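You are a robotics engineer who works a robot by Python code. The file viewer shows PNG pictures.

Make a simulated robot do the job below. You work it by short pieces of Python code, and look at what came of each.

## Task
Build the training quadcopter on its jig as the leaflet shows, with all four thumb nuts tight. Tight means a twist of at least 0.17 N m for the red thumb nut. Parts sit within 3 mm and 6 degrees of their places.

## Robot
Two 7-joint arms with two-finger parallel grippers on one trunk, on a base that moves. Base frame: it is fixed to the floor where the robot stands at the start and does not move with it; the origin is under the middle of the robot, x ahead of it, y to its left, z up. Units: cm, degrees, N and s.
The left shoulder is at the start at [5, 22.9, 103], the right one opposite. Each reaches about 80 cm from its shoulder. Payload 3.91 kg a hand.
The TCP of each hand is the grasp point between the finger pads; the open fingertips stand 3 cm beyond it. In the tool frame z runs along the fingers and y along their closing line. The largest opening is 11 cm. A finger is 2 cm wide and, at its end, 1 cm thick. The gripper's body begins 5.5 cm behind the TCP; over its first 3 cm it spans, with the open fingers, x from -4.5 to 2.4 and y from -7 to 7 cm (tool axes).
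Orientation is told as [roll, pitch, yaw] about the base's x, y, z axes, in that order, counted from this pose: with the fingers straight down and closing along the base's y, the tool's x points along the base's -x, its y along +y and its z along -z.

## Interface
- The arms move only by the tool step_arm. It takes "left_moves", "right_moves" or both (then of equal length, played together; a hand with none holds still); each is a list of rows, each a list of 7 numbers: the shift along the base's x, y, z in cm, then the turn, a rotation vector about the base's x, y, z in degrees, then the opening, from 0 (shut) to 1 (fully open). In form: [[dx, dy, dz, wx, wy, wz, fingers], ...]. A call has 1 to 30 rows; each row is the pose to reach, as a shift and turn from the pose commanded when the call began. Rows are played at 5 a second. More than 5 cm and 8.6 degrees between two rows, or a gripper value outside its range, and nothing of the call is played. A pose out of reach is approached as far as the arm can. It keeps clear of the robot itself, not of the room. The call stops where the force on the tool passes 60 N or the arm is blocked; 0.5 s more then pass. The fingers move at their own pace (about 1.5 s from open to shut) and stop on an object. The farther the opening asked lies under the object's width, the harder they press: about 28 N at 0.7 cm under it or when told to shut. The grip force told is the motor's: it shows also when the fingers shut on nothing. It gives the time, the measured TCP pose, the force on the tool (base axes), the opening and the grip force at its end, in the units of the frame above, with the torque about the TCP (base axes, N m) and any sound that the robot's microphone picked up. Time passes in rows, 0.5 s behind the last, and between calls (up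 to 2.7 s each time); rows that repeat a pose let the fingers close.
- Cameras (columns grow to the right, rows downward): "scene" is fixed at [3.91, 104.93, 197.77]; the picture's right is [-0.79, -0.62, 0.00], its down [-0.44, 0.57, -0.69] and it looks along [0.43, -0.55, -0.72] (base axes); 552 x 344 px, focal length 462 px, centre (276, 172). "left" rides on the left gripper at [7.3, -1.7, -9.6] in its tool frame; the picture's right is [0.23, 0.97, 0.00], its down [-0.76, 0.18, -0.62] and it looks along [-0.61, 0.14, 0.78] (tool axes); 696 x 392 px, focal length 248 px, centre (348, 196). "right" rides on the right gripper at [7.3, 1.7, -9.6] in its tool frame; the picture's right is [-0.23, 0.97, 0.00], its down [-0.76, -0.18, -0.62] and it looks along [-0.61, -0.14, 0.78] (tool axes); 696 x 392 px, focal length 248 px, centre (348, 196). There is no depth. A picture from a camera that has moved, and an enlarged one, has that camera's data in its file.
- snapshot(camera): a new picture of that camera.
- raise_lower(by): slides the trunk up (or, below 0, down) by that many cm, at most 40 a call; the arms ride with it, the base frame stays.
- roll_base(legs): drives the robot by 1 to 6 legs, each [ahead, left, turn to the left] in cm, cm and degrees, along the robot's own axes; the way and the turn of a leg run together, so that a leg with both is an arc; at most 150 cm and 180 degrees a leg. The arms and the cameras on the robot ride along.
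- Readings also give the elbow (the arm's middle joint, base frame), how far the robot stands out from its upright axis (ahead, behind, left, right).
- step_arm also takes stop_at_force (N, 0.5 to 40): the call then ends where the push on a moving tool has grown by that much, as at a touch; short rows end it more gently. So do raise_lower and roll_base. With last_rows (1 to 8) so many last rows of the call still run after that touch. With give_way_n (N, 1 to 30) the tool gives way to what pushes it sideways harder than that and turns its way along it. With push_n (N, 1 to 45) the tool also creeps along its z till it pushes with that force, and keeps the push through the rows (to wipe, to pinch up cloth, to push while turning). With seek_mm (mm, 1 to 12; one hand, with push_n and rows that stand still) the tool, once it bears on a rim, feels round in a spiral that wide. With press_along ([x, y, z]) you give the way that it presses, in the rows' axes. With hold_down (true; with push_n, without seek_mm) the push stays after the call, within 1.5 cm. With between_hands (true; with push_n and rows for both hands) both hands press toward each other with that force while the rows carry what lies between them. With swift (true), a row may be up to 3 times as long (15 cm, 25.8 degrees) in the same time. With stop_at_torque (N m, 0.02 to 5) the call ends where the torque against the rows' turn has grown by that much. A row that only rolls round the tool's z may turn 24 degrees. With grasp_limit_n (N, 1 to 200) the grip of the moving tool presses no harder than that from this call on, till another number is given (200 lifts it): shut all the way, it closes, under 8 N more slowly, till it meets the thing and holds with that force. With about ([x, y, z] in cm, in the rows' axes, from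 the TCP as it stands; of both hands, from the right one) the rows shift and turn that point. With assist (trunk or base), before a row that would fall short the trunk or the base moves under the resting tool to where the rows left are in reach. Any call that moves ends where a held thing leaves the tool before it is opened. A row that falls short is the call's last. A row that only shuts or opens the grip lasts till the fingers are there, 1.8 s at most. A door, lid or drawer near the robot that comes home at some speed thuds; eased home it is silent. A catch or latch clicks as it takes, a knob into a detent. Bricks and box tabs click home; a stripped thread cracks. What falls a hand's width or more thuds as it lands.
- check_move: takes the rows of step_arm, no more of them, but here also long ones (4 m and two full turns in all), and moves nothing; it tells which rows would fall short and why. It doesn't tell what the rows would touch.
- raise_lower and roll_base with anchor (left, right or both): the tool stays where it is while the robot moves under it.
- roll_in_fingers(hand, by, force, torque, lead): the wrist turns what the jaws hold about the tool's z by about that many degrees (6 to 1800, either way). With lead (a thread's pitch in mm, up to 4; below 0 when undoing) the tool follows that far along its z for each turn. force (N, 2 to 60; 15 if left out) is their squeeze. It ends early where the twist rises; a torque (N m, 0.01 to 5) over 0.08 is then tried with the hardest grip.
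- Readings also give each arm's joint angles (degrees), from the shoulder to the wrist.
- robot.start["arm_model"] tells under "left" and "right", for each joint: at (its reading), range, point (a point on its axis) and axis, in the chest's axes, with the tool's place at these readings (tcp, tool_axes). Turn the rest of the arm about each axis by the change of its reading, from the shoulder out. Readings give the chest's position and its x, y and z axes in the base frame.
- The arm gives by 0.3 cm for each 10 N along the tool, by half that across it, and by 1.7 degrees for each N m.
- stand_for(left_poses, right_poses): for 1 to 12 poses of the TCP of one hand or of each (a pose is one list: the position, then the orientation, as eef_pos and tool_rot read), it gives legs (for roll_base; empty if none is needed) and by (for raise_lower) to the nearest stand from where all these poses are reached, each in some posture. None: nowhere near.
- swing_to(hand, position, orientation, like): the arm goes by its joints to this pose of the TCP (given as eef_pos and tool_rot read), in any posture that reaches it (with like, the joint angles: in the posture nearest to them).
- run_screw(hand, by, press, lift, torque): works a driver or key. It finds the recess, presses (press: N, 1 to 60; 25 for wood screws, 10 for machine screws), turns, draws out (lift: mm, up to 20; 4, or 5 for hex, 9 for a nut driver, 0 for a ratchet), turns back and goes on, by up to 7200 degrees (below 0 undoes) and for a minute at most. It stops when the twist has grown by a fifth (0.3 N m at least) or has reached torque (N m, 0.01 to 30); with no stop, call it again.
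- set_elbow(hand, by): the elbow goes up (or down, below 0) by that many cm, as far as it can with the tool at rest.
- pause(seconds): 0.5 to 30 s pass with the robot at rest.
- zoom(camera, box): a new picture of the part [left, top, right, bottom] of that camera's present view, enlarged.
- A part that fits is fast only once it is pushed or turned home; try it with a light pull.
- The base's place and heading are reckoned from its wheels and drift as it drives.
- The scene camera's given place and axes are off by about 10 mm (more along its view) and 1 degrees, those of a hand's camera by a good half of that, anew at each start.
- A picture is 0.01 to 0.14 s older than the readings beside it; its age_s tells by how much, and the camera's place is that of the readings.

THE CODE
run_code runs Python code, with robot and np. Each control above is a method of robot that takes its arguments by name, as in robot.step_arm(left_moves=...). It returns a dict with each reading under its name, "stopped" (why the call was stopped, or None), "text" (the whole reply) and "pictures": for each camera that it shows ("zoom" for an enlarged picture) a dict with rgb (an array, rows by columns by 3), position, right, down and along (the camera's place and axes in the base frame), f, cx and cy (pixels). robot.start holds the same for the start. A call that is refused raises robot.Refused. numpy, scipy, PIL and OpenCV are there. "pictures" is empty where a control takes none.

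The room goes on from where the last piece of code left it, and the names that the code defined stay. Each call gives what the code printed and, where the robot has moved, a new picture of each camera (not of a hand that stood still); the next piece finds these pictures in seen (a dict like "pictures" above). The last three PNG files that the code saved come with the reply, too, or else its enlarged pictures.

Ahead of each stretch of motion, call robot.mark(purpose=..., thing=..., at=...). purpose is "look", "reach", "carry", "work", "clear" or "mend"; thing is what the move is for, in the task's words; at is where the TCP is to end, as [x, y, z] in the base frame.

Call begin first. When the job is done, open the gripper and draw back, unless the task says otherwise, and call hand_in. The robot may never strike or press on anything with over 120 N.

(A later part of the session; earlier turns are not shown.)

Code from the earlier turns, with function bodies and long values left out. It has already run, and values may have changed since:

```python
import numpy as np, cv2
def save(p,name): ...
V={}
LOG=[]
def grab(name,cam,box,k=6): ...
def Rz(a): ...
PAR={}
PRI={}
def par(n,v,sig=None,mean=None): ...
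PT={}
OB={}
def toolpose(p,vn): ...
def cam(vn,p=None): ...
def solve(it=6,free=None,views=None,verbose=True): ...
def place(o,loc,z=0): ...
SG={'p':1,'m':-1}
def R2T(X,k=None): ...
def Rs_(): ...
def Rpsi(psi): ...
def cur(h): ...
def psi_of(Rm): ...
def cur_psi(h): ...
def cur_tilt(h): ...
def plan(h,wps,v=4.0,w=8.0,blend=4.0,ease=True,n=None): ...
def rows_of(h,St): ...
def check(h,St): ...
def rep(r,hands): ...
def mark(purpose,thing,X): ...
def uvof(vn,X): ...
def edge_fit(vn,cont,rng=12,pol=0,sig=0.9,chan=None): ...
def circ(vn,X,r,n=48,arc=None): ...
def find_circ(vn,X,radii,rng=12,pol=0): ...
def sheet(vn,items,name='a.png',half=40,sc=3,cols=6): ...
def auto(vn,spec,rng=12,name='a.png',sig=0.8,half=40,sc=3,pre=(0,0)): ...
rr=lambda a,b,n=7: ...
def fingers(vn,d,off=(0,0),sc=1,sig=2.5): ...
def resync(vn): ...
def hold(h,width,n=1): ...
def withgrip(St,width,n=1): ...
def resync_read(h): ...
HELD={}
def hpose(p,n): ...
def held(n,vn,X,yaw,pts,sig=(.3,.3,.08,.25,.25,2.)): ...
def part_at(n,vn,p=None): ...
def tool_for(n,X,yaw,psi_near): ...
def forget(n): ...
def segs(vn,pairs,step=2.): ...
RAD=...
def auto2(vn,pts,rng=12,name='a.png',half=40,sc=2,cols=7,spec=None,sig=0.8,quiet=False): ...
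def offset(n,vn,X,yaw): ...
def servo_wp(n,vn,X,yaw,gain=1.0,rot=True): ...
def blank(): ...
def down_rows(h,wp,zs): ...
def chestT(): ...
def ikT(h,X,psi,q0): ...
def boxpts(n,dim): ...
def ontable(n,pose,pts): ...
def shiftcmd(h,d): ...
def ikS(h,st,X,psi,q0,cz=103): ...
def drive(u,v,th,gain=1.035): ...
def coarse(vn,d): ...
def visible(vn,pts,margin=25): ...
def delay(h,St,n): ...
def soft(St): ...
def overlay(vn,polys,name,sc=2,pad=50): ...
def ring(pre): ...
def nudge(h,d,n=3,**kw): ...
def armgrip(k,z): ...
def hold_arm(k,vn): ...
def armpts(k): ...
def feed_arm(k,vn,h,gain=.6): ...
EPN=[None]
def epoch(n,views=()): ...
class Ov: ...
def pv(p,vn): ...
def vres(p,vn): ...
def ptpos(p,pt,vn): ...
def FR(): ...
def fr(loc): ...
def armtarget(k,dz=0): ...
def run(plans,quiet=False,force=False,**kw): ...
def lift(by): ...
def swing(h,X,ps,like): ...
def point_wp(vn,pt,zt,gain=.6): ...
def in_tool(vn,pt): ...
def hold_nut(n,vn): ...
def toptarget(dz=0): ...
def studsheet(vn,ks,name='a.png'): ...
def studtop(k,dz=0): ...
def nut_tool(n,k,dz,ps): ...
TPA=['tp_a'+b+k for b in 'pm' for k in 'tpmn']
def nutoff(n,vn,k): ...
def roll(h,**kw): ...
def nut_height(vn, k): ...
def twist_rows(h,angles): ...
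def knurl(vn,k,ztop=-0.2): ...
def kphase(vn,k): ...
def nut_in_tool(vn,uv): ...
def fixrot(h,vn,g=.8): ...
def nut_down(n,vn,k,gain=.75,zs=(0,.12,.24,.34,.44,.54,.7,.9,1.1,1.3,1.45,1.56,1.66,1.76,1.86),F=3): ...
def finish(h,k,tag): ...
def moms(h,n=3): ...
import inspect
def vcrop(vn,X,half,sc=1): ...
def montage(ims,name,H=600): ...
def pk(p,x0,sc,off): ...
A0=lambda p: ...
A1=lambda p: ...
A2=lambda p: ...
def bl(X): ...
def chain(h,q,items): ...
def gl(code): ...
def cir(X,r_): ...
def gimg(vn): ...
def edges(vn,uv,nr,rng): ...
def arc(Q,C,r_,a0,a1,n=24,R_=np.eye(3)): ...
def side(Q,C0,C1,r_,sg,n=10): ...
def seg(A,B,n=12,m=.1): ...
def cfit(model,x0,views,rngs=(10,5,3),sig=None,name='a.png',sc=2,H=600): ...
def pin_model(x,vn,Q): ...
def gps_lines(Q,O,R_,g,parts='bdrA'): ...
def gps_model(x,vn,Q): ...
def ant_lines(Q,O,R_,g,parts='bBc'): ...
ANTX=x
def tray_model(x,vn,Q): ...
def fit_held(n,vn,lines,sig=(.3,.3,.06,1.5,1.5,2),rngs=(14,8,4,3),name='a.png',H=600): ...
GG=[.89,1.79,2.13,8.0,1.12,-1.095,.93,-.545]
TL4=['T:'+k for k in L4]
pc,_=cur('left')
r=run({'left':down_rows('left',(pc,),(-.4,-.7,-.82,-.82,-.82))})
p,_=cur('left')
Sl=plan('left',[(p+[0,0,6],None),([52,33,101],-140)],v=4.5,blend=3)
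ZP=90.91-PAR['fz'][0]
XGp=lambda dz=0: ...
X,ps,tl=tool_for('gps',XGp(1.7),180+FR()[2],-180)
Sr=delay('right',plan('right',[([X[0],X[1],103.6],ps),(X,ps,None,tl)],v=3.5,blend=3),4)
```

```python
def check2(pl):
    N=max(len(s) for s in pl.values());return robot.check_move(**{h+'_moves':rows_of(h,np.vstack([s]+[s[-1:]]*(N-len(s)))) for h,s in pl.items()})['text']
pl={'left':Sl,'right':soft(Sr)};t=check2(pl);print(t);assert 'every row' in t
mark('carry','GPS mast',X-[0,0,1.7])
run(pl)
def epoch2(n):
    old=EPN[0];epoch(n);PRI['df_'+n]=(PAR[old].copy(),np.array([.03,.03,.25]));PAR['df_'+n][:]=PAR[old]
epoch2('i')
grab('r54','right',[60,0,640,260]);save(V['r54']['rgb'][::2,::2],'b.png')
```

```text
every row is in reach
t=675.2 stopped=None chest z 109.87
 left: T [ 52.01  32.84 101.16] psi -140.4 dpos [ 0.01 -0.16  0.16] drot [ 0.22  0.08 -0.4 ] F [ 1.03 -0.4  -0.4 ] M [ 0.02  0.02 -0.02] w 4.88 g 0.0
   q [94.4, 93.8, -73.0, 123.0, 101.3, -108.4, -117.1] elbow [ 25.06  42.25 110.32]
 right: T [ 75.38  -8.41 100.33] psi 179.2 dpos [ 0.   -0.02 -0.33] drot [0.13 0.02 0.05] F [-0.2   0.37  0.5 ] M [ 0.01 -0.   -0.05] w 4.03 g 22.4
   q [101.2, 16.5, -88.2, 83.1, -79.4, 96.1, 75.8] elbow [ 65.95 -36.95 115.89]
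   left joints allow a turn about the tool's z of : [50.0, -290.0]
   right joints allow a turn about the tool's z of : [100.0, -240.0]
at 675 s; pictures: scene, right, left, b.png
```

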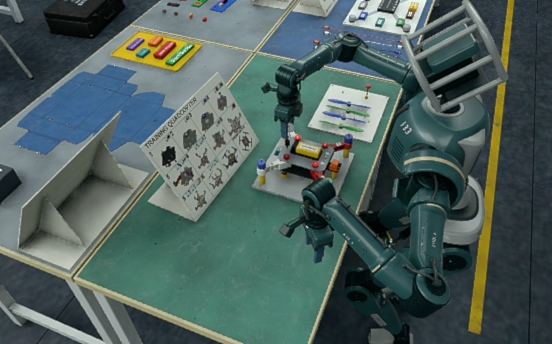

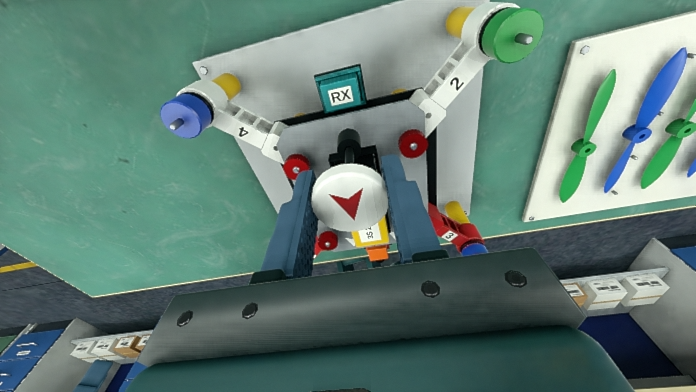

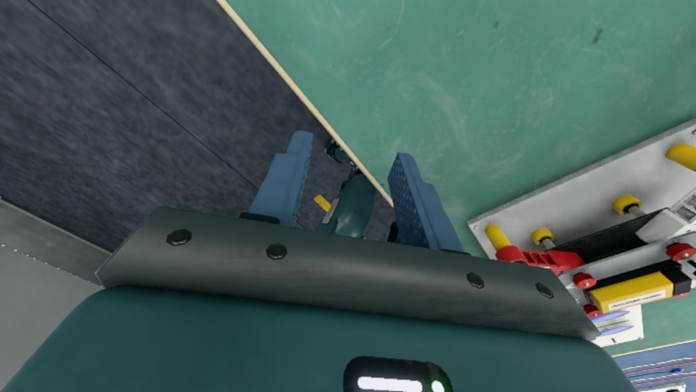

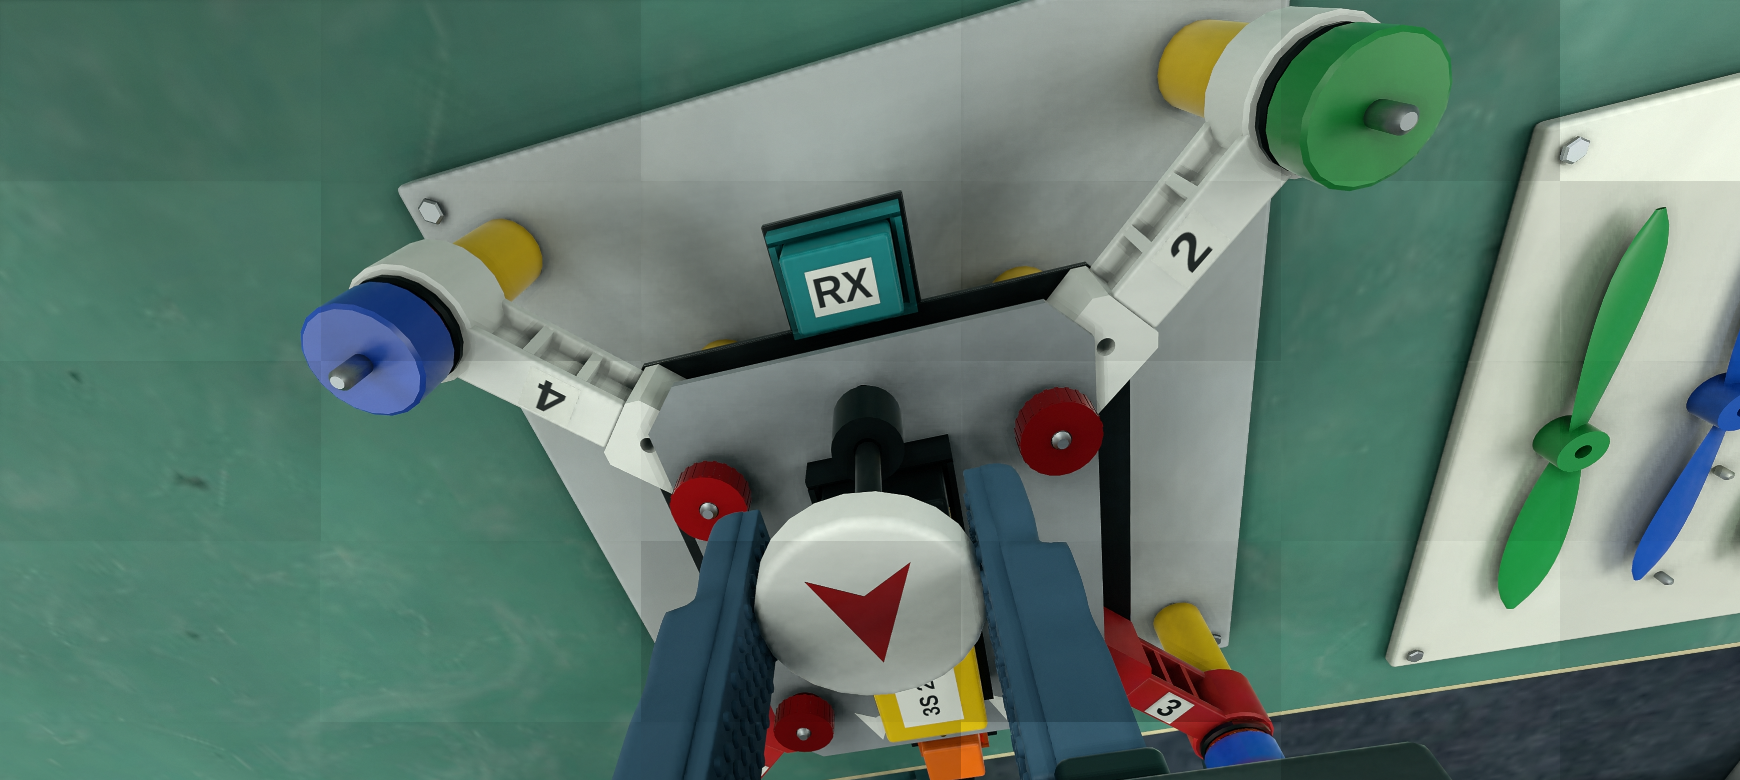

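```python
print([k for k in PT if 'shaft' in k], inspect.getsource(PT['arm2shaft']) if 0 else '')
auto2('r54',['stud_pp','stud_pm','stud_mp','prop1','tb_pp','tb_mp','jb_pp'],rng=20,name='b.png',cols=7)
for k in('tb_pp','tb_mp','jb_pp'): OB['r54'].pop(k)
solve(3)
fit_held('gps','r54',lambda Q,O,R_:gps_lines(Q,O,R_,GG,'bA'),sig=(.1,.1,.04,.6,.6,1),rngs=(6,4,3))
offset('gps','r54',XGp(),180+FR()[2]);print(PAR['df_i'],PAR['v_r54'],toolpose(PAR,'r54')[0]-cur('right')[0])
```

```text
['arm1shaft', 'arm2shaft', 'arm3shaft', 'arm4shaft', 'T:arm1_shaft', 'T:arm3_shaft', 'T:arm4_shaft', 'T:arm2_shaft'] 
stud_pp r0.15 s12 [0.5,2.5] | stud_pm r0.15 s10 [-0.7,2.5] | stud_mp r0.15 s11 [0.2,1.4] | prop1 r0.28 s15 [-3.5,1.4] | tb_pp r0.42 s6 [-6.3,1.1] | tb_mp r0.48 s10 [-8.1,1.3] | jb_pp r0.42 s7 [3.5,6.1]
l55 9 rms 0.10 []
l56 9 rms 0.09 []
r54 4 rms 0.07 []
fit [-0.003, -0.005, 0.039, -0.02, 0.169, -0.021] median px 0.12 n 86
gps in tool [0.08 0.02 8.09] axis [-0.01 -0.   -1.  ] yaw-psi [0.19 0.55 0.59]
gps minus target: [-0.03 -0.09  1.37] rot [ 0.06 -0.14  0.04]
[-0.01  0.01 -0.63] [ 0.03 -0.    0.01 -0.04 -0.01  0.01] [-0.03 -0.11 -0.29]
at 675 s; pictures: b.png, a.png
```

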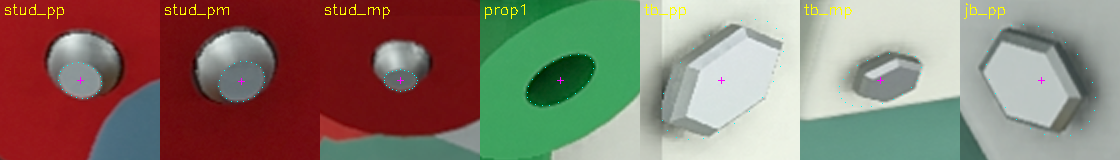

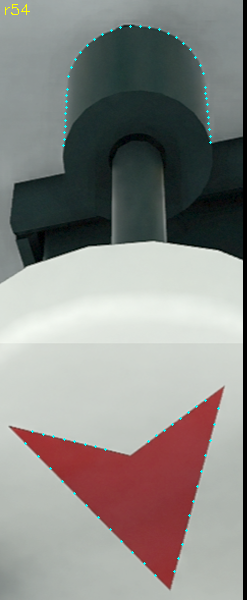

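```python
wp=servo_wp('gps','r54',XGp(1.35),180+FR()[2],gain=.9)
mark('work','GPS mast',wp[0]-[0,0,1.35])
r=run({'right':down_rows('right',wp,(0,.06,.16,.3,.5,.72,.92,1.08,1.22,1.35,1.47,1.58,1.68,1.76))},stop_at_force=12)
def remeas(vn,h,box,prev,pts,rng=22):
    grab(vn,h,box);cam(vn)
    if prev: PAR['v_'+vn][:]=PAR['v_'+prev]
    auto2(vn,pts,rng=rng,name='b.png',cols=8);solve(3)
remeas('r55','right',[60,0,640,260],'r54',['stud_pp','stud_pm','stud_mp','prop1'])
fit_held('gps','r55',lambda Q,O,R_:gps_lines(Q,O,R_,GG,'bA'),sig=(.1,.1,.06,.8,.8,1),rngs=(8,4,3),H=400)
offset('gps','r55',XGp(),180+FR()[2])
```

```text
t=678.1 stopped=None chest z 109.8
 right: T [75.46 -8.36 99.09] psi 179.1 dpos [ 0.04 -0.06  0.21] drot [-0.01 -0.1  -0.01] F [-1.74 -1.68  5.9 ] M [-0.13  0.02  0.02] w 4.03 g 21.8
   q [99.9, 16.4, -89.0, 83.4, -80.5, 94.8, 76.0] elbow [ 66.06 -36.8  115.  ]
   right joints allow a turn about the tool's z of : [100.0, -240.0]
   heard : snap
stud_pp r0.15 s9 [1.5,-3.6] | stud_pm r0.15 s10 [6.2,-3.3] | stud_mp r0.15 s12 [1.9,-1.0] | prop1 r0.28 s15 [7.2,-0.7]
l56 9 rms 0.09 []
r54 4 rms 0.10 []
r55 4 rms 0.31 []
fit [-0.02, -0.0, 0.009, -0.004, -0.099, 0.008] median px 0.18 n 86
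gps in tool [0.06 0.02 8.1 ] axis [-0.01 -0.   -1.  ] yaw-psi [0.19 0.45 0.58]
gps minus target: [-0.01 -0.   -0.04] rot [-0.05 -0.14  0.06]
at 678 s; pictures: scene, right, b.png, a.png
```

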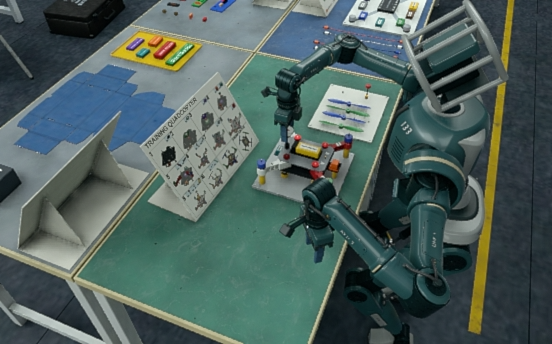

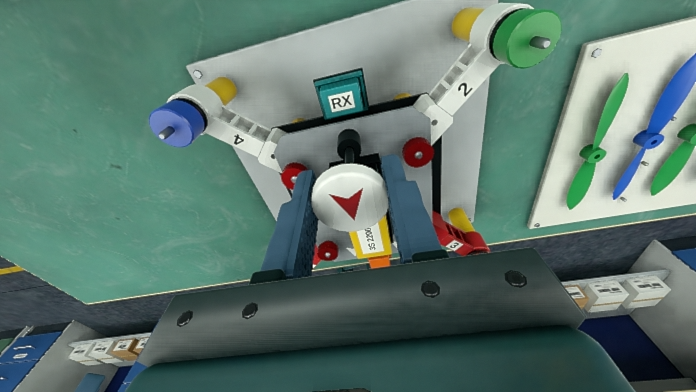

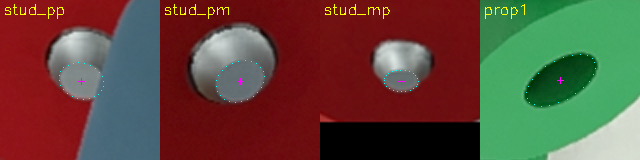

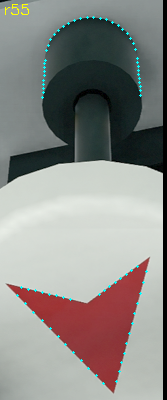

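```python
pc,_=cur('right')
r=run({'right':down_rows('right',(pc,),(-.22,-.33,-.33,-.33))})
remeas('r56','right',[60,0,640,260],'r55',['stud_pm','stud_mp','prop1'])
offset('gps','r56',XGp(),180+FR()[2])
```

```text
t=679.0 stopped=None chest z 109.79
 right: T [75.46 -8.34 99.09] psi 179.1 dpos [ 0.04 -0.05 -0.12] drot [-0.01 -0.   -0.02] F [-2.05 -0.97 -0.2 ] M [-0.06 -0.01 -0.01] w 4.03 g 21.3
   q [100.0, 16.4, -89.0, 83.4, -80.4, 94.9, 76.0] elbow [ 66.06 -36.79 115.  ]
   left_mean force : [0.04, -0.07, -0.28]
   right_mean force : [-2.21, -1.61, 0.88]
   right joints allow a turn about the tool's z of : [100.0, -240.0]
stud_pm r0.15 s10 [0.2,0.3] | stud_mp r0.15 s11 [-0.2,0.2] | prop1 r0.28 s15 [-0.4,0.3]
r54 4 rms 0.13 []
r55 4 rms 0.30 []
r56 3 rms 0.19 []
gps minus target: [-0.01  0.   -0.03] rot [-0.06 -0.05  0.07]
at 679 s; pictures: scene, b.png
```

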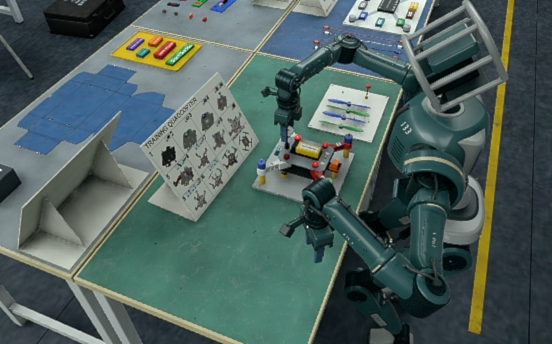

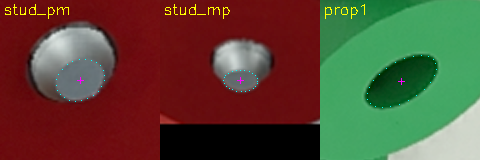

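```python
pc,_=cur('right')
r=run({'right':down_rows('right',(pc,),(-.19,-.19,-.19))})
remeas('r57','right',[60,0,640,260],'r56',['stud_pm','stud_mp','prop1'])
offset('gps','r57',XGp(),180+FR()[2])
```

```text
t=679.7 stopped=None chest z 109.83
 right: T [75.46 -8.33 99.09] psi 179.1 dpos [ 0.04 -0.04 -0.31] drot [-0.01 -0.   -0.02] F [-1.37 -2.21 -3.  ] M [-0.07 -0.01  0.04] w 4.03 g 21.5
   q [100.0, 16.3, -89.0, 83.4, -80.4, 94.9, 76.0] elbow [ 66.06 -36.79 115.  ]
   left_mean force : [-0.17, -0.14, 0.16]
   right_mean force : [-1.59, -2.85, -3.01]
   right joints allow a turn about the tool's z of : [100.0, -240.0]
stud_pm r0.15 s10 [-2.8,3.3] | stud_mp r0.15 s12 [-1.5,1.9] | prop1 r0.28 s15 [-2.8,2.9]
r55 4 rms 0.30 []
r56 3 rms 0.19 []
r57 3 rms 0.10 []
gps minus target: [-0.02  0.01 -0.03] rot [-0.11 -0.02  0.08]
at 680 s; pictures: scene, b.png
```

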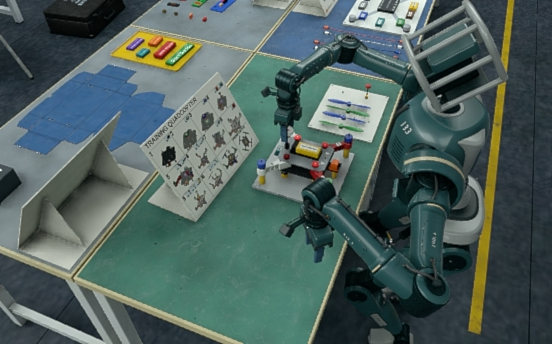

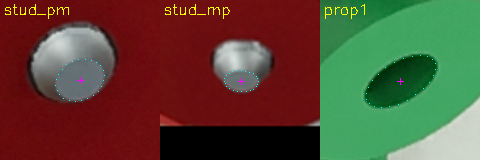

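```python
p,_=cur('right');mark('clear','GPS mast',p+[0,0,4])
run({'right':plan('right',[(p-[0,0,.25],None,5.4)],n=1)},quiet=True)
par('ant',[ANTX[0],ANTX[1],0],[.3,.3,.01]);AH=6.54;AG=list(ANTX[3:])
PT['ant_o']=lambda p:place(p['ant'],(0,0,0),82.79);PT['ant_c']=lambda p:place(p['ant'],(0,0,AH),82.79)
p,_=cur('right');XA=np.array([ANTX[0],ANTX[1],93.9])
St=plan('right',[(p+[0,0,5],None,5.4,(0,0)),([XA[0]+.8,XA[1]+3,99],-180,3.6),(XA,-180,3.6)],v=4.3,blend=2.2)
print(St[:,:4].round(1))
mark('reach','antenna',XA-[0,0,3.6])
run({'right':soft(St)})
grab('r58','right',[130,0,600,260]);cam('r58')
auto2('r58',['prop4','prop3','prop2'],rng=20,name='b.png');solve(3)
x=cfit(lambda x,vn,Q:ant_lines(Q,np.r_[x,82.79],np.eye(3),AG),ANTX[:2],['r58'],rngs=(20,10,5,3),H=500)
PAR['ant'][:2]=x;PRI['ant'][0][:2]=x;print(in_tool('r58','ant_c'))
```

```text
[[  75.4   -8.3  100.6 -180.9]
 [  75.3   -8.7  103.4 -180.9]
 [  74.   -12.4  103.7 -180.8]
 [  72.7  -16.3  103.2 -180.7]
 [  71.4  -20.2  102.8 -180.6]
 [  70.1  -24.1  102.4 -180.6]
 [  68.8  -28.   101.9 -180.5]
 [  67.4  -31.9  101.5 -180.4]
 [  66.1  -35.7  101.  -180.3]
 [  64.8  -39.6  100.6 -180.3]
 [  63.5  -43.5  100.1 -180.2]
 [  62.2  -47.4   99.7 -180.1]
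 [  60.9  -51.3   99.3 -180. ]
 [  59.8  -54.6   97.2 -180. ]
 [  59.5  -55.9   95.  -180. ]
 [  59.3  -56.5   93.9 -180. ]]
t=684.4 stopped=None chest z 109.8
 right: T [ 59.41 -56.62  93.61] psi 179.7 dpos [ 0.1  -0.1  -0.29] drot [ 0.4  0.4 -0.3] F [0.17 0.58 0.4 ] M [-0.01 -0.01 -0.01] w 3.66 g 0.1
   q [98.0, 110.5, -89.9, 122.0, -88.0, 98.0, 19.6] elbow [ 30.86 -64.41 108.45]
   right joints allow a turn about the tool's z of : [150.0, -190.0]
prop4 r0.28 s12 [-0.6,-1.9] | prop3 r0.28 s15 [0.1,-1.9] | prop2 r0.28 s16 [1.8,-1.5]
r56 3 rms 0.19 []
r57 3 rms 0.10 []
r58 3 rms 0.24 []
fit [59.353, -56.474] median px 0.69 n 90
[ 0.13 -0.16  4.32]
at 684 s; pictures: scene, right, b.png, a.png
```

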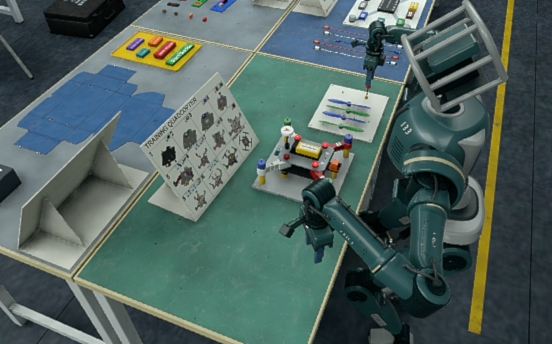

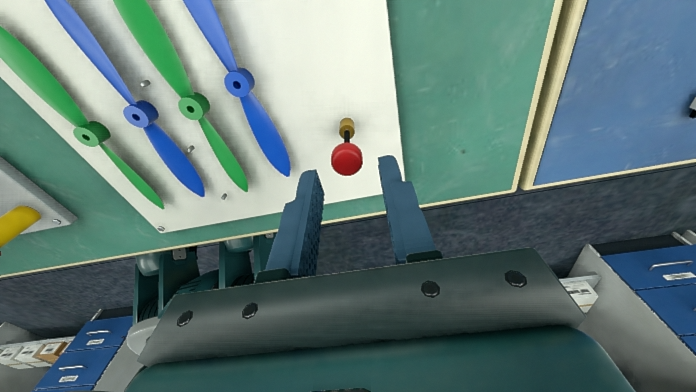

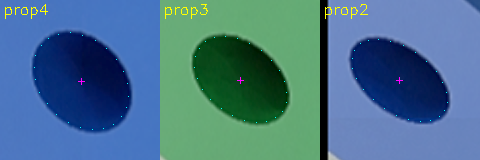

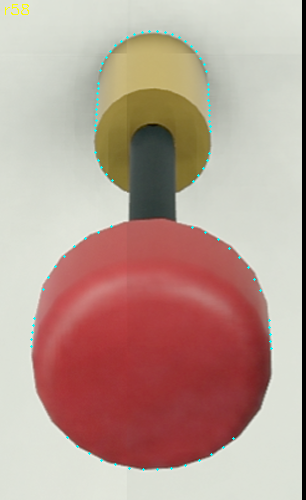

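```python
shiftcmd('right',[0,0,-.27]);fixrot('right','r58')
t,Rt=toolpose(PAR,'r58');pc,_=cur('right');Xc=ptpos(PAR,'ant_c','r58')
wr=pc+(Xc+[0,0,.7]-t)*[.85,.85,1];print(wr)
run({'right':plan('right',[(wr,-180,None,(0,0))],v=1.0)})
grab('r59','right',[130,0,600,260]);cam('r59')
auto2('r59',['prop4','prop3','prop2'],rng=20,name=None);solve(3,verbose=0)
x=cfit(lambda x,vn,Q:ant_lines(Q,np.r_[x,82.79],np.eye(3),AG),PAR['ant'][:2],['r59'],rngs=(14,8,5,3),H=500)
PAR['ant'][:2]=x;PRI['ant'][0][:2]=x;print(in_tool('r59','ant_c'),in_tool('r59','ant_o'))
```

```text
[ 59.4  -56.37  90.01]
t=686.0 stopped=None chest z 109.78
 right: T [ 59.45 -56.31  89.91] psi -179.7 dpos [ 0.06  0.06 -0.1 ] drot [-0.1  -0.    0.29] F [-0.41  0.01  0.3 ] M [-0.01  0.    0.01] w 3.66 g 0.1
   q [97.0, 110.6, -96.9, 122.8, -92.3, 91.2, 19.8] elbow [ 30.43 -64.69 108.39]
   right joints allow a turn about the tool's z of : [150.0, -190.0]
prop4 r0.28 s10 [-8.4,-3.4] | prop3 r0.28 s12 [-8.5,-2.4] | prop2 outside
fit [59.334, -56.487] median px 0.62 n 90
[-0.08  0.14  0.58] [-0.08  0.13  7.12]
at 686 s; pictures: scene, right, a.png
```

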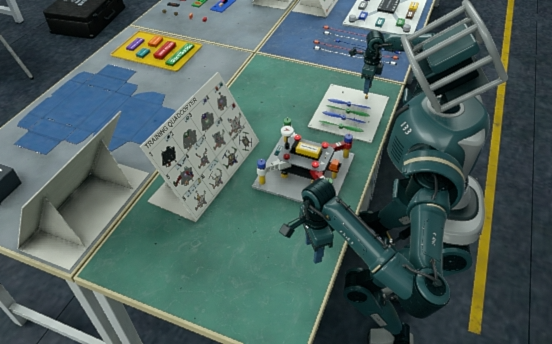

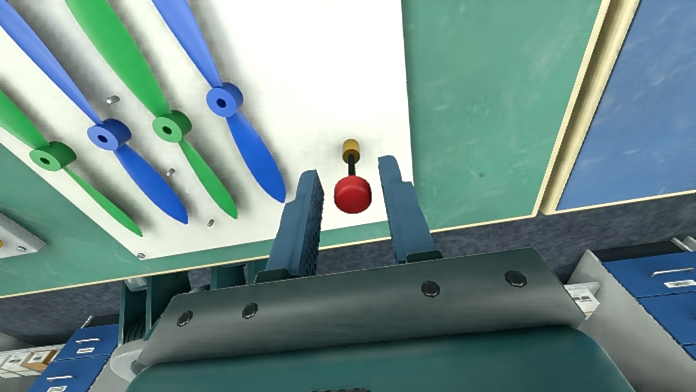

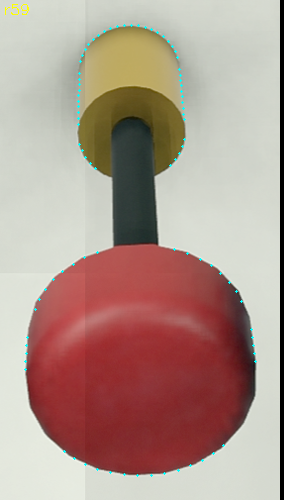

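```python
def trim_close(h,vn,pt,width,g=(.6,.8),n=3):
    d=in_tool(vn,pt);t,Rt=toolpose(PAR,vn);pc,_=cur(h);dd=Rt@np.array([d[0]*g[0],d[1]*g[1],0]);dd[2]=0
    return run({h:np.vstack([plan(h,[(pc+dd,None,width)],n=1)]*n)})
held('ant','r59',ptpos(PAR,'ant_o','r59'),0,{},(.3,.3,.08,.25,.25,2.))
trim_close('right','r59','ant_c',1.4)
p,_=cur('right');mark('carry','antenna',fr((-6.78,.04,ZP+7.12)))
r=run({'right':down_rows('right',(p,),(-.2,-.55,-1.1,-1.8))},stop_at_force=12)
grab('r60','right',[300,100,410,240]);cam('r60')
a_,B_=HELD['ant'];HELD['ant']=(np.array([a_[0],0.,a_[2]]),B_)
fit_held('ant','r60',lambda Q,O,R_:ant_lines(Q,O,R_,AG,'bB')+ant_lines(Q,O,R_,AG,'c')[:3],sig=(.3,.3,.06,2,2,.01),rngs=(18,10,5,3))
```

```text
t=687.2 stopped=None chest z 109.78
 right: T [ 59.37 -56.31  90.09] psi -179.7 dpos [0.04 0.17 0.08] drot [-0.1  -0.    0.29] F [-0.28 -0.23  0.3 ] M [-0.02 -0.02  0.01] w 2.04 g 27.1
   q [97.0, 110.8, -96.7, 122.7, -92.3, 91.3, 19.5] elbow [ 30.57 -64.64 108.59]
   left_mean force : [-0.22, -0.14, 0.2]
   right_mean force : [-0.04, 0.15, 0.14]
   right joints allow a turn about the tool's z of : [150.0, -190.0]
t=688.6 stopped=None chest z 109.78
 right: T [ 59.43 -56.52  91.91] psi -179.7 dpos [ 0.09 -0.04  0.1 ] drot [-0.1  -0.    0.29] F [-0.33 -0.42  0.1 ] M [-0.02  0.04  0.02] w 2.04 g 27.3
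   q [97.6, 110.6, -93.3, 122.5, -90.3, 94.8, 19.3] elbow [ 30.73 -64.59 108.48]
   right joints allow a turn about the tool's z of : [150.0, -190.0]
fit [-0.022, 0.016, 0.01, -0.2, 0.049, -0.0] median px 0.21 n 85
ant in tool [-0.1   0.02  7.13] axis [-0. -0. -1.] yaw-psi [  0.09  -0.16 179.79]
at 689 s; pictures: scene, right, a.png
```

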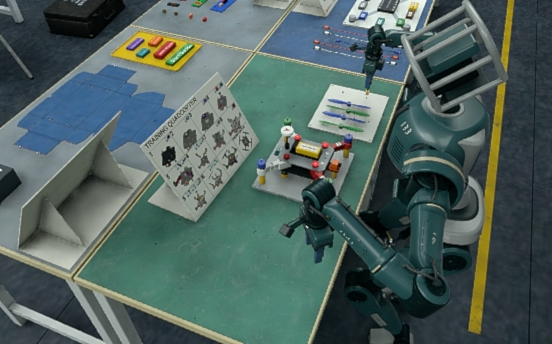

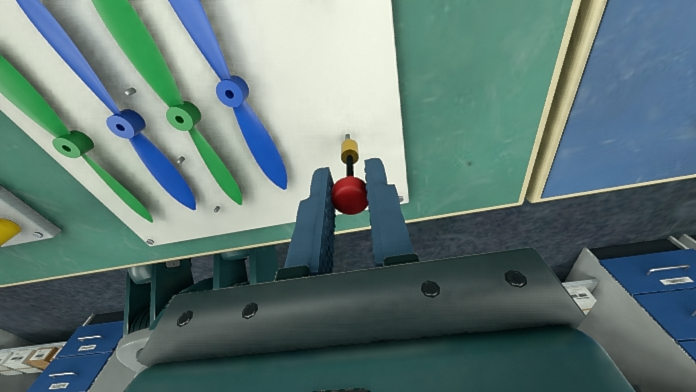

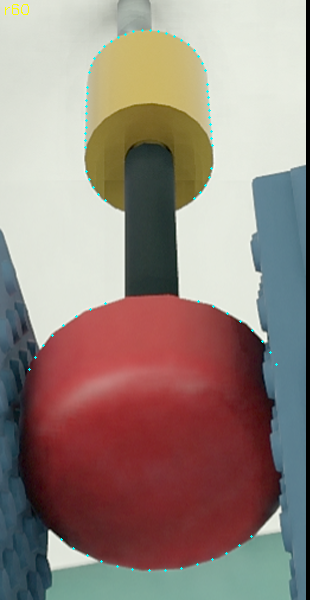

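```python
XAp=lambda dz=0:fr((-6.78,.04,ZP+dz))
X,ps,tl=tool_for('ant',XAp(1.45),0,-180);print(X,ps,tl);p,_=cur('right')
St=plan('right',[([p[0]+.5,p[1]+8,102],ps),([X[0],X[1],102.8],ps),(X,ps,None,tl)],v=4,blend=3.5)
print(St[:,:4].round(1))
run({'right':soft(St)})
epoch2('j')
grab('r61','right',[130,0,600,260]);save(V['r61']['rgb'][::2,::2],'a.png')
```

```text
[61.91 -8.32 99.49] -179.79255452373164 [0.1  0.06]
[[  59.4  -55.6   92.9 -180. ]
 [  59.5  -53.9   95.1 -179.9]
 [  59.6  -51.5   98.2 -179.9]
 [  59.8  -48.8  101.  -179.8]
 [  60.   -45.   102.1 -179.8]
 [  60.2  -41.1  102.1 -179.8]
 [  60.4  -37.2  102.2 -179.8]
 [  60.6  -33.2  102.3 -179.8]
 [  60.8  -29.3  102.4 -179.8]
 [  61.   -25.4  102.5 -179.8]
 [  61.2  -21.4  102.5 -179.8]
 [  61.4  -17.5  102.6 -179.8]
 [  61.6  -13.6  102.7 -179.8]
 [  61.8   -9.7  102.5 -179.8]
 [  61.9   -8.3  100.7 -179.8]
 [  61.9   -8.3   99.5 -179.8]]
t=692.5 stopped=None chest z 110.04
 right: T [61.91 -8.3  99.29] psi -179.7 dpos [ 0.01  0.02 -0.2 ] drot [-0.2  -0.06  0.07] F [-0.01 -0.41 -0.4 ] M [ 0.01 -0.    0.  ] w 2.04 g 27.2
   q [104.2, 18.7, -88.6, 111.3, -75.3, 90.8, 100.2] elbow [ 65.26 -38.17 117.61]
   right joints allow a turn about the tool's z of : [130.0, -270.0]
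at 692 s; pictures: scene, right, a.png
```

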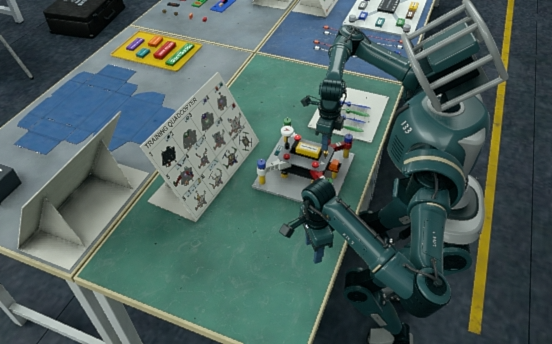

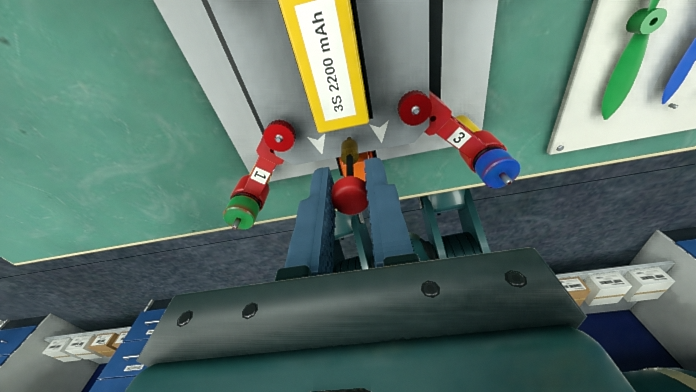

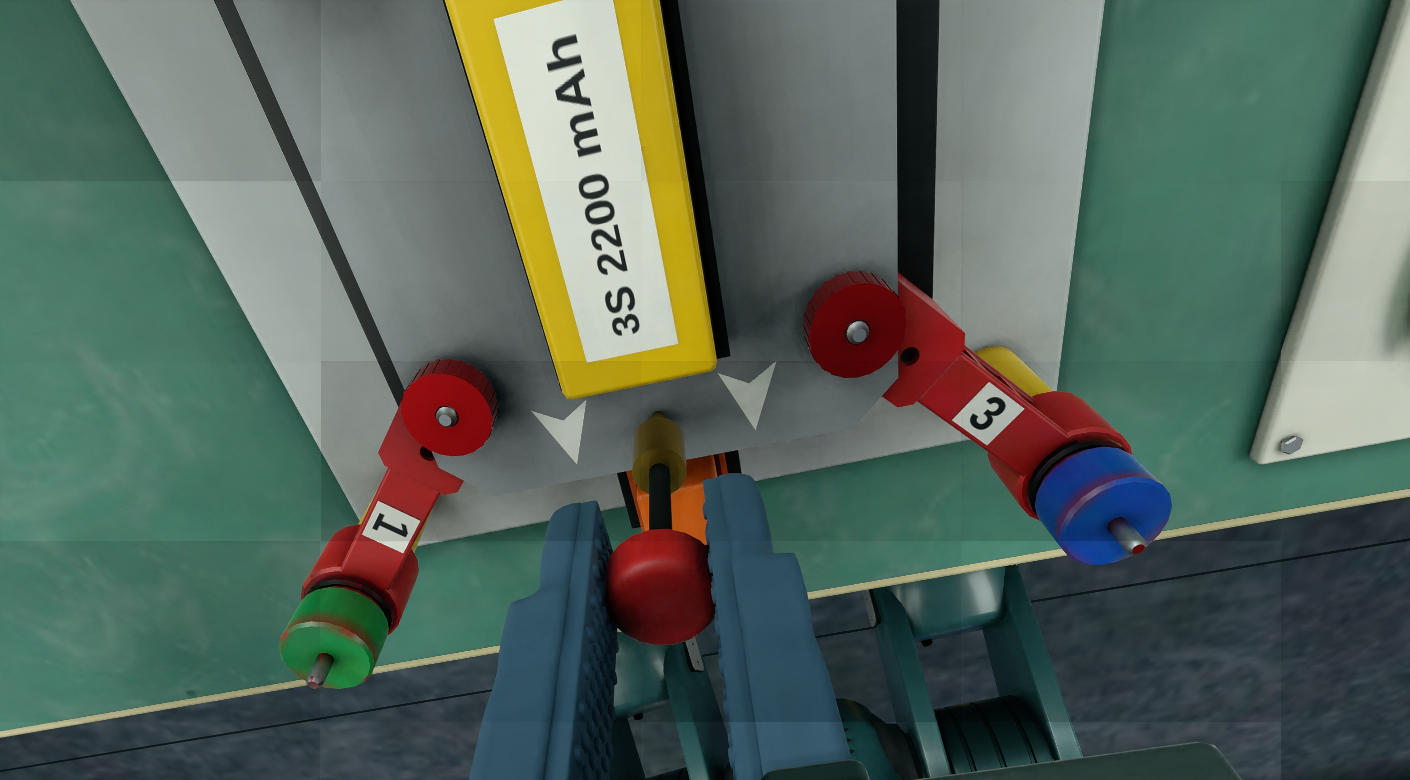

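```python
cam('r61');auto2('r61',TPA+['stud_mp','stud_mm'],rng=16,name='b.png',cols=5);solve(3)
ANL=lambda Q,O,R_:ant_lines(Q,O,R_,AG,'b')[1:]+[arc(Q,O,AG[0],30,75,8,R_),arc(Q,O,AG[0],-75,-30,8,R_)]+ant_lines(Q,O,R_,AG,'c')[:3]
fit_held('ant','r61',ANL,sig=(.05,.05,.03,.5,.5,.01),rngs=(5,3),H=400)
offset('ant','r61',XAp(),0);print(PAR['df_j'],PT['tp_n'](pv(PAR,'r61'))-XAp(),toolpose(PAR,'r61')[0]-cur('right')[0])
overlay('r61',[cir(XAp(),.2),cir(part_at('ant','r61')[0],.64)],'c.png',4,50)
```

```text
tp_apt r0.00 s13 [1.1,0.5] | tp_app r0.00 s14 [1.6,0.7] | tp_apm r0.00 s13 [1.4,0.8] | tp_apn r0.00 s14 [1.5,0.6] | tp_amt r0.00 s13 [-0.3,2.0] | tp_amp r0.00 s13 [0.1,2.3] | tp_amm r0.00 s12 [-0.4,2.8] | tp_amn r0.00 s13 [-0.0,2.2] | stud_mp r0.15 s14 [5.2,2.1] | stud_mm r0.15 s9 [1.2,1.7]
r58 3 rms 0.22 []
r59 2 rms 0.13 []
r61 10 rms 0.31 []
fit [0.003, 0.002, -0.001, 0.009, -0.054, 0.0] median px 0.28 n 71
ant in tool [-0.1   0.02  7.13] axis [-0. -0. -1.] yaw-psi [  0.01  -0.14 179.79]
ant minus target: [-0.02 -0.01  1.27] rot [-0.18 -0.04  0.07]
[-0.   -0.01 -0.51] [ 0.01 -0.01  0.99] [-0.04 -0.01 -0.18]
at 692 s; pictures: b.png, a.png, c.png
```

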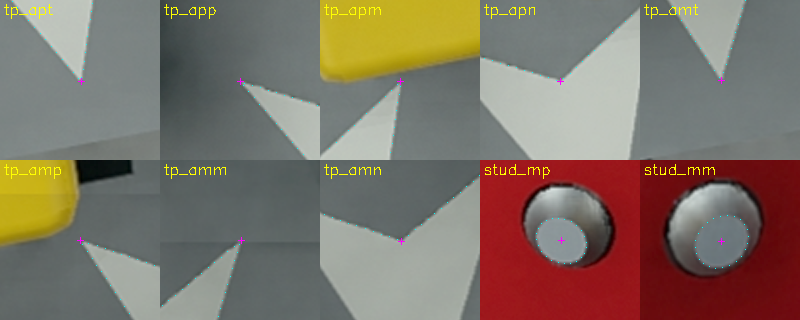

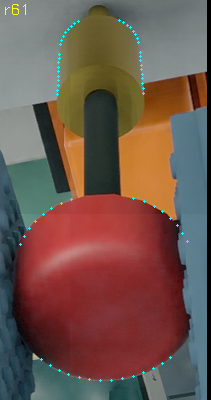

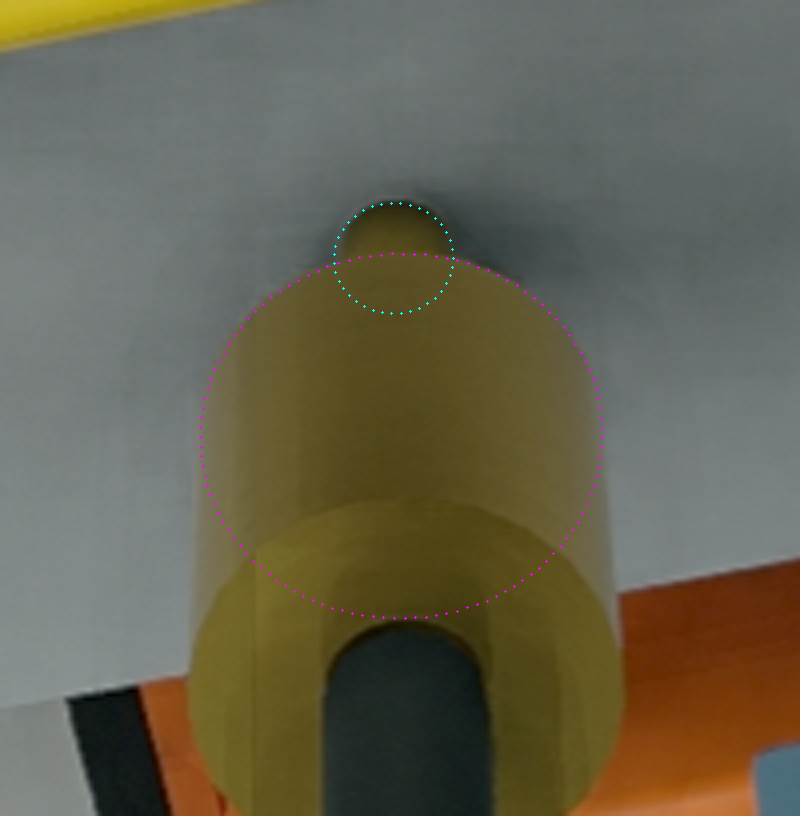

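```python
wp=servo_wp('ant','r61',XAp(1.2),0,gain=.7)
mark('work','antenna',wp[0]-[0,0,1.2])
r=run({'right':down_rows('right',wp,(0,.12,.26,.45,.65,.85,1.02,1.17,1.3,1.42,1.52,1.6))},stop_at_force=12)
remeas('r62','right',[130,0,600,260],'r61',['tp_apt','tp_app','tp_apn','tp_amt','tp_amm','tp_amn','stud_mp','stud_mm'])
fit_held('ant','r62',ANL,sig=(.1,.1,.05,.8,.8,.01),rngs=(6,3),H=400)
offset('ant','r62',XAp(),0)
```

```text
t=695.0 stopped=None chest z 110.05
 right: T [61.98 -8.3  98.09] psi -179.7 dpos [0.05 0.03 0.28] drot [-0.22 -0.09  0.12] F [-1.03 -1.05  5.2 ] M [-0.01  0.09  0.06] w 2.04 g 27.3
   q [102.9, 18.8, -89.7, 111.8, -77.0, 89.6, 100.4] elbow [ 65.67 -38.05 116.78]
   right joints allow a turn about the tool's z of : [130.0, -270.0]
   heard : snap
tp_apt r0.00 s14 [-2.0,2.0] | tp_app r0.00 s14 [-2.3,1.6] | tp_apn r0.00 s14 [-2.4,1.4] | tp_amt r0.00 s13 [-0.2,2.1] | tp_amm r0.00 s13 [0.1,1.2] | tp_amn r0.00 s14 [-0.2,1.4] | stud_mp r0.15 s14 [-3.8,2.3] | stud_mm r0.15 s10 [1.3,0.9]
r59 2 rms 0.14 []
r61 10 rms 0.29 []
r62 8 rms 0.22 []
fit [-0.01, -0.001, -0.031, 0.031, -0.331, 0.0] median px 0.35 n 71
ant in tool [-0.11  0.02  7.1 ] axis [ 0.01 -0.   -1.  ] yaw-psi [ -0.51  -0.09 179.79]
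ant minus target: [ 0.02 -0.01  0.03] rot [-0.02  0.29  0.06]
at 695 s; pictures: scene, right, b.png, a.png
```

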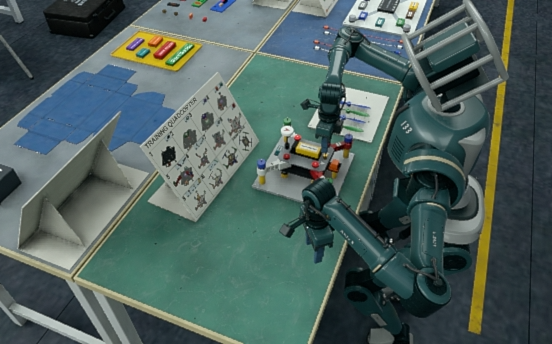

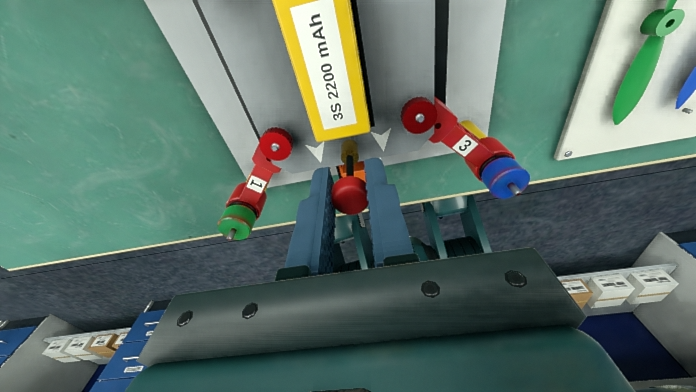

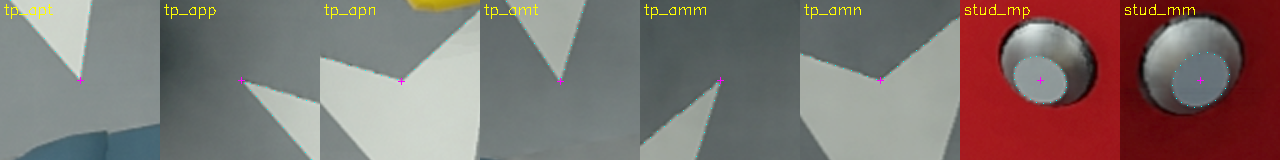

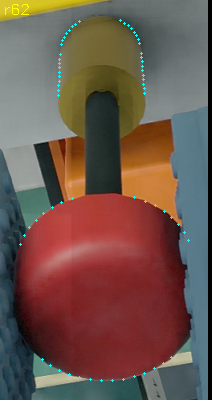

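```python
pc,_=cur('right')
r=run({'right':down_rows('right',(pc,),(-.25,-.46,-.46,-.46))})
print(LOG[-2]['right_eef_pos'],LOG[-1]['right_eef_pos'])
# shafts as points of the finished frame
RAD['sh_']=([.15],0);par('z_sh',[94.08-PAR['fz'][0]],[.1])
SH0={}
for k,n in {'mp':'arm1','pm':'arm2','mm':'arm3','pp':'arm4'}.items():
    X=PT[n+'shaft'](PAR);F=PAR['frame'];loc=Rz(-F[2])@(X-np.r_[F[:2],0]);print(k,X,loc)
    par('S_'+k,[SG[k[0]]*11.32,SG[k[1]]*11.32],[.4,.4]);PT['sh_'+k]=lambda p,k=k:place(p['frame'],(p['S_'+k][0],p['S_'+k][1],p['z_sh'][0]),p['fz'][0])
print(PT['stud_pp'](pv(PAR,'r62')),place(pv(PAR,'r62')['frame'],(5,5,4.5),88))
ims=[]
for vn,k in(('r54','pp'),('r54','pm'),('r55','pp'),('r55','pm'),('r61','mp'),('r61','mm'),('l42','mp'),('r45','pm')):
    c,o=vcrop(vn,ptpos(PAR,'sh_'+k,vn),80);c=cv2.resize(np.ascontiguousarray(c),(320,320));cv2.drawMarker(c,(160,160),(255,0,255),0,8);ims.append(c)
save(np.vstack([np.hstack(ims[:4]),np.hstack(ims[4:])]),'a.png')
```

```text
t=695.9 stopped=None chest z 110.05
 right: T [61.98 -8.35 98.31] psi -179.7 dpos [ 0.05 -0.02  0.04] drot [-0.22 -0.09  0.12] F [ 0.66  0.85 -0.8 ] M [0.02 0.02 0.  ] w 2.04 g 26.8
   q [103.2, 19.0, -89.4, 111.8, -76.5, 89.9, 100.3] elbow [ 65.54 -38.28 116.54]
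   left_mean force : [-0.09, -0.08, -0.33]
   right_mean force : [-0.84, 0.43, -2.12]
   right joints allow a turn about the tool's z of : [130.0, -270.0]
   heard : pop
[63.31, 9.99, 98.09] [63.32, 9.94, 98.31]
mp [ 80.44 -62.86  88.1 ] [ 11.53 -54.54  88.1 ]
pm [105.14 -60.84  88.1 ] [ 36.24 -52.66  88.1 ]
mm [71.67 43.57 88.1 ] [ 3.42 51.95 88.1 ]
pp [ 83.63 -42.99  88.1 ] [ 14.85 -34.68  88.1 ]
[73.58 -3.42 92.52] [73.58 -3.42 92.5 ]
at 696 s; pictures: scene, right, a.png
```

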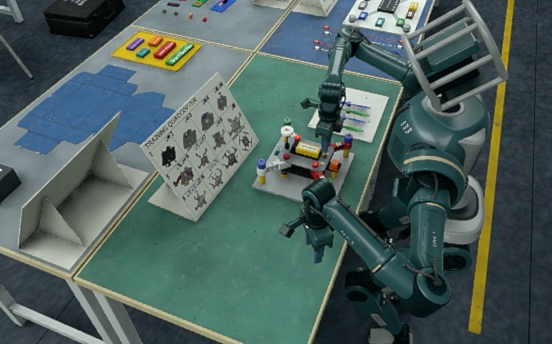

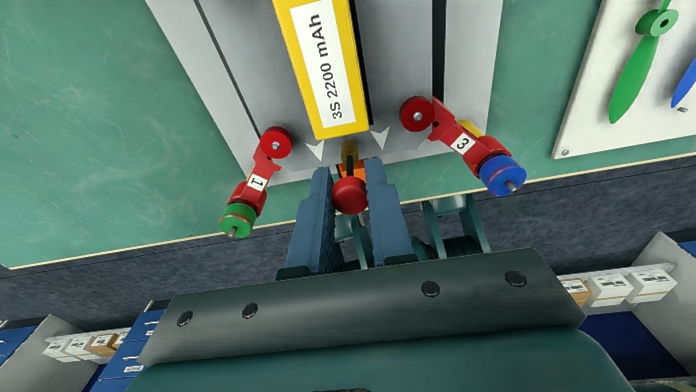

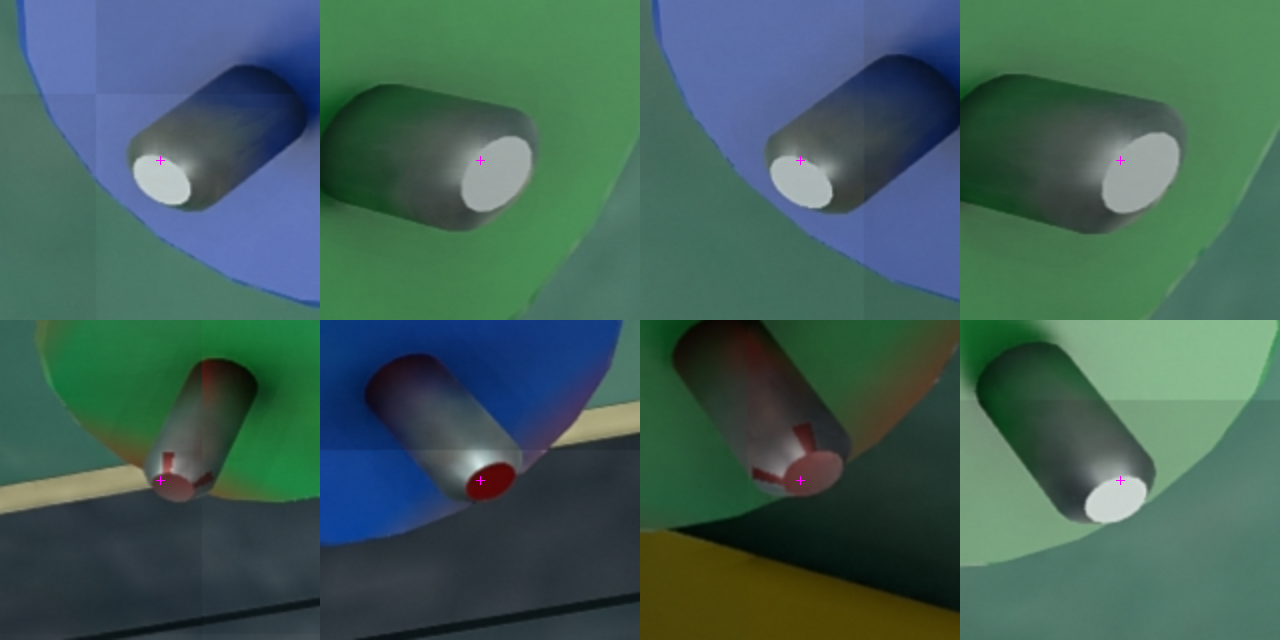

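```python
pc,_=cur('right');mark('work','antenna',pc-[0,0,.2])
r=run({'right':down_rows('right',(pc,),(-.45,-.9,-1.0))})
remeas('r63','right',[130,0,600,260],'r62',['tp_apt','tp_app','tp_apn','tp_amt','tp_amm','tp_amn','stud_mp','stud_mm'])
fit_held('ant','r63',ANL,sig=(.1,.1,.05,.8,.8,.01),rngs=(6,3),H=400)
offset('ant','r63',XAp(),0)
```

```text
t=696.7 stopped=None chest z 110.04
 right: T [61.95 -8.34 99.4 ] psi -179.7 dpos [ 0.02 -0.01  0.13] drot [-0.32 -0.09  0.12] F [-0.41  0.01 -0.3 ] M [-0.01 -0.02  0.  ] w 2.04 g 27.2
   q [104.1, 18.7, -88.5, 111.2, -75.4, 90.9, 100.2] elbow [ 65.41 -37.84 117.27]
   right joints allow a turn about the tool's z of : [130.0, -270.0]
tp_apt r0.00 s14 [1.6,-3.1] | tp_app r0.00 s14 [1.6,-3.3] | tp_apn r0.00 s14 [1.5,-3.4] | tp_amt r0.00 s13 [1.3,-3.1] | tp_amm r0.00 s13 [1.3,-3.1] | tp_amn r0.00 s14 [1.5,-3.3] | stud_mp r0.15 s15 [2.0,-2.9] | stud_mm r0.15 s10 [1.3,-4.2]
r61 10 rms 0.27 []
r62 8 rms 0.20 []
r63 8 rms 0.19 []
fit [-0.018, 0.001, 0.03, -0.018, 0.039, -0.0] median px 0.36 n 71
ant in tool [-0.13  0.02  7.13] axis [ 0.01 -0.   -1.  ] yaw-psi [ -0.45  -0.12 179.79]
ant minus target: [-0.    0.03  1.28] rot [-0.18  0.25 -0.  ]
at 697 s; pictures: scene, right, b.png, a.png
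```

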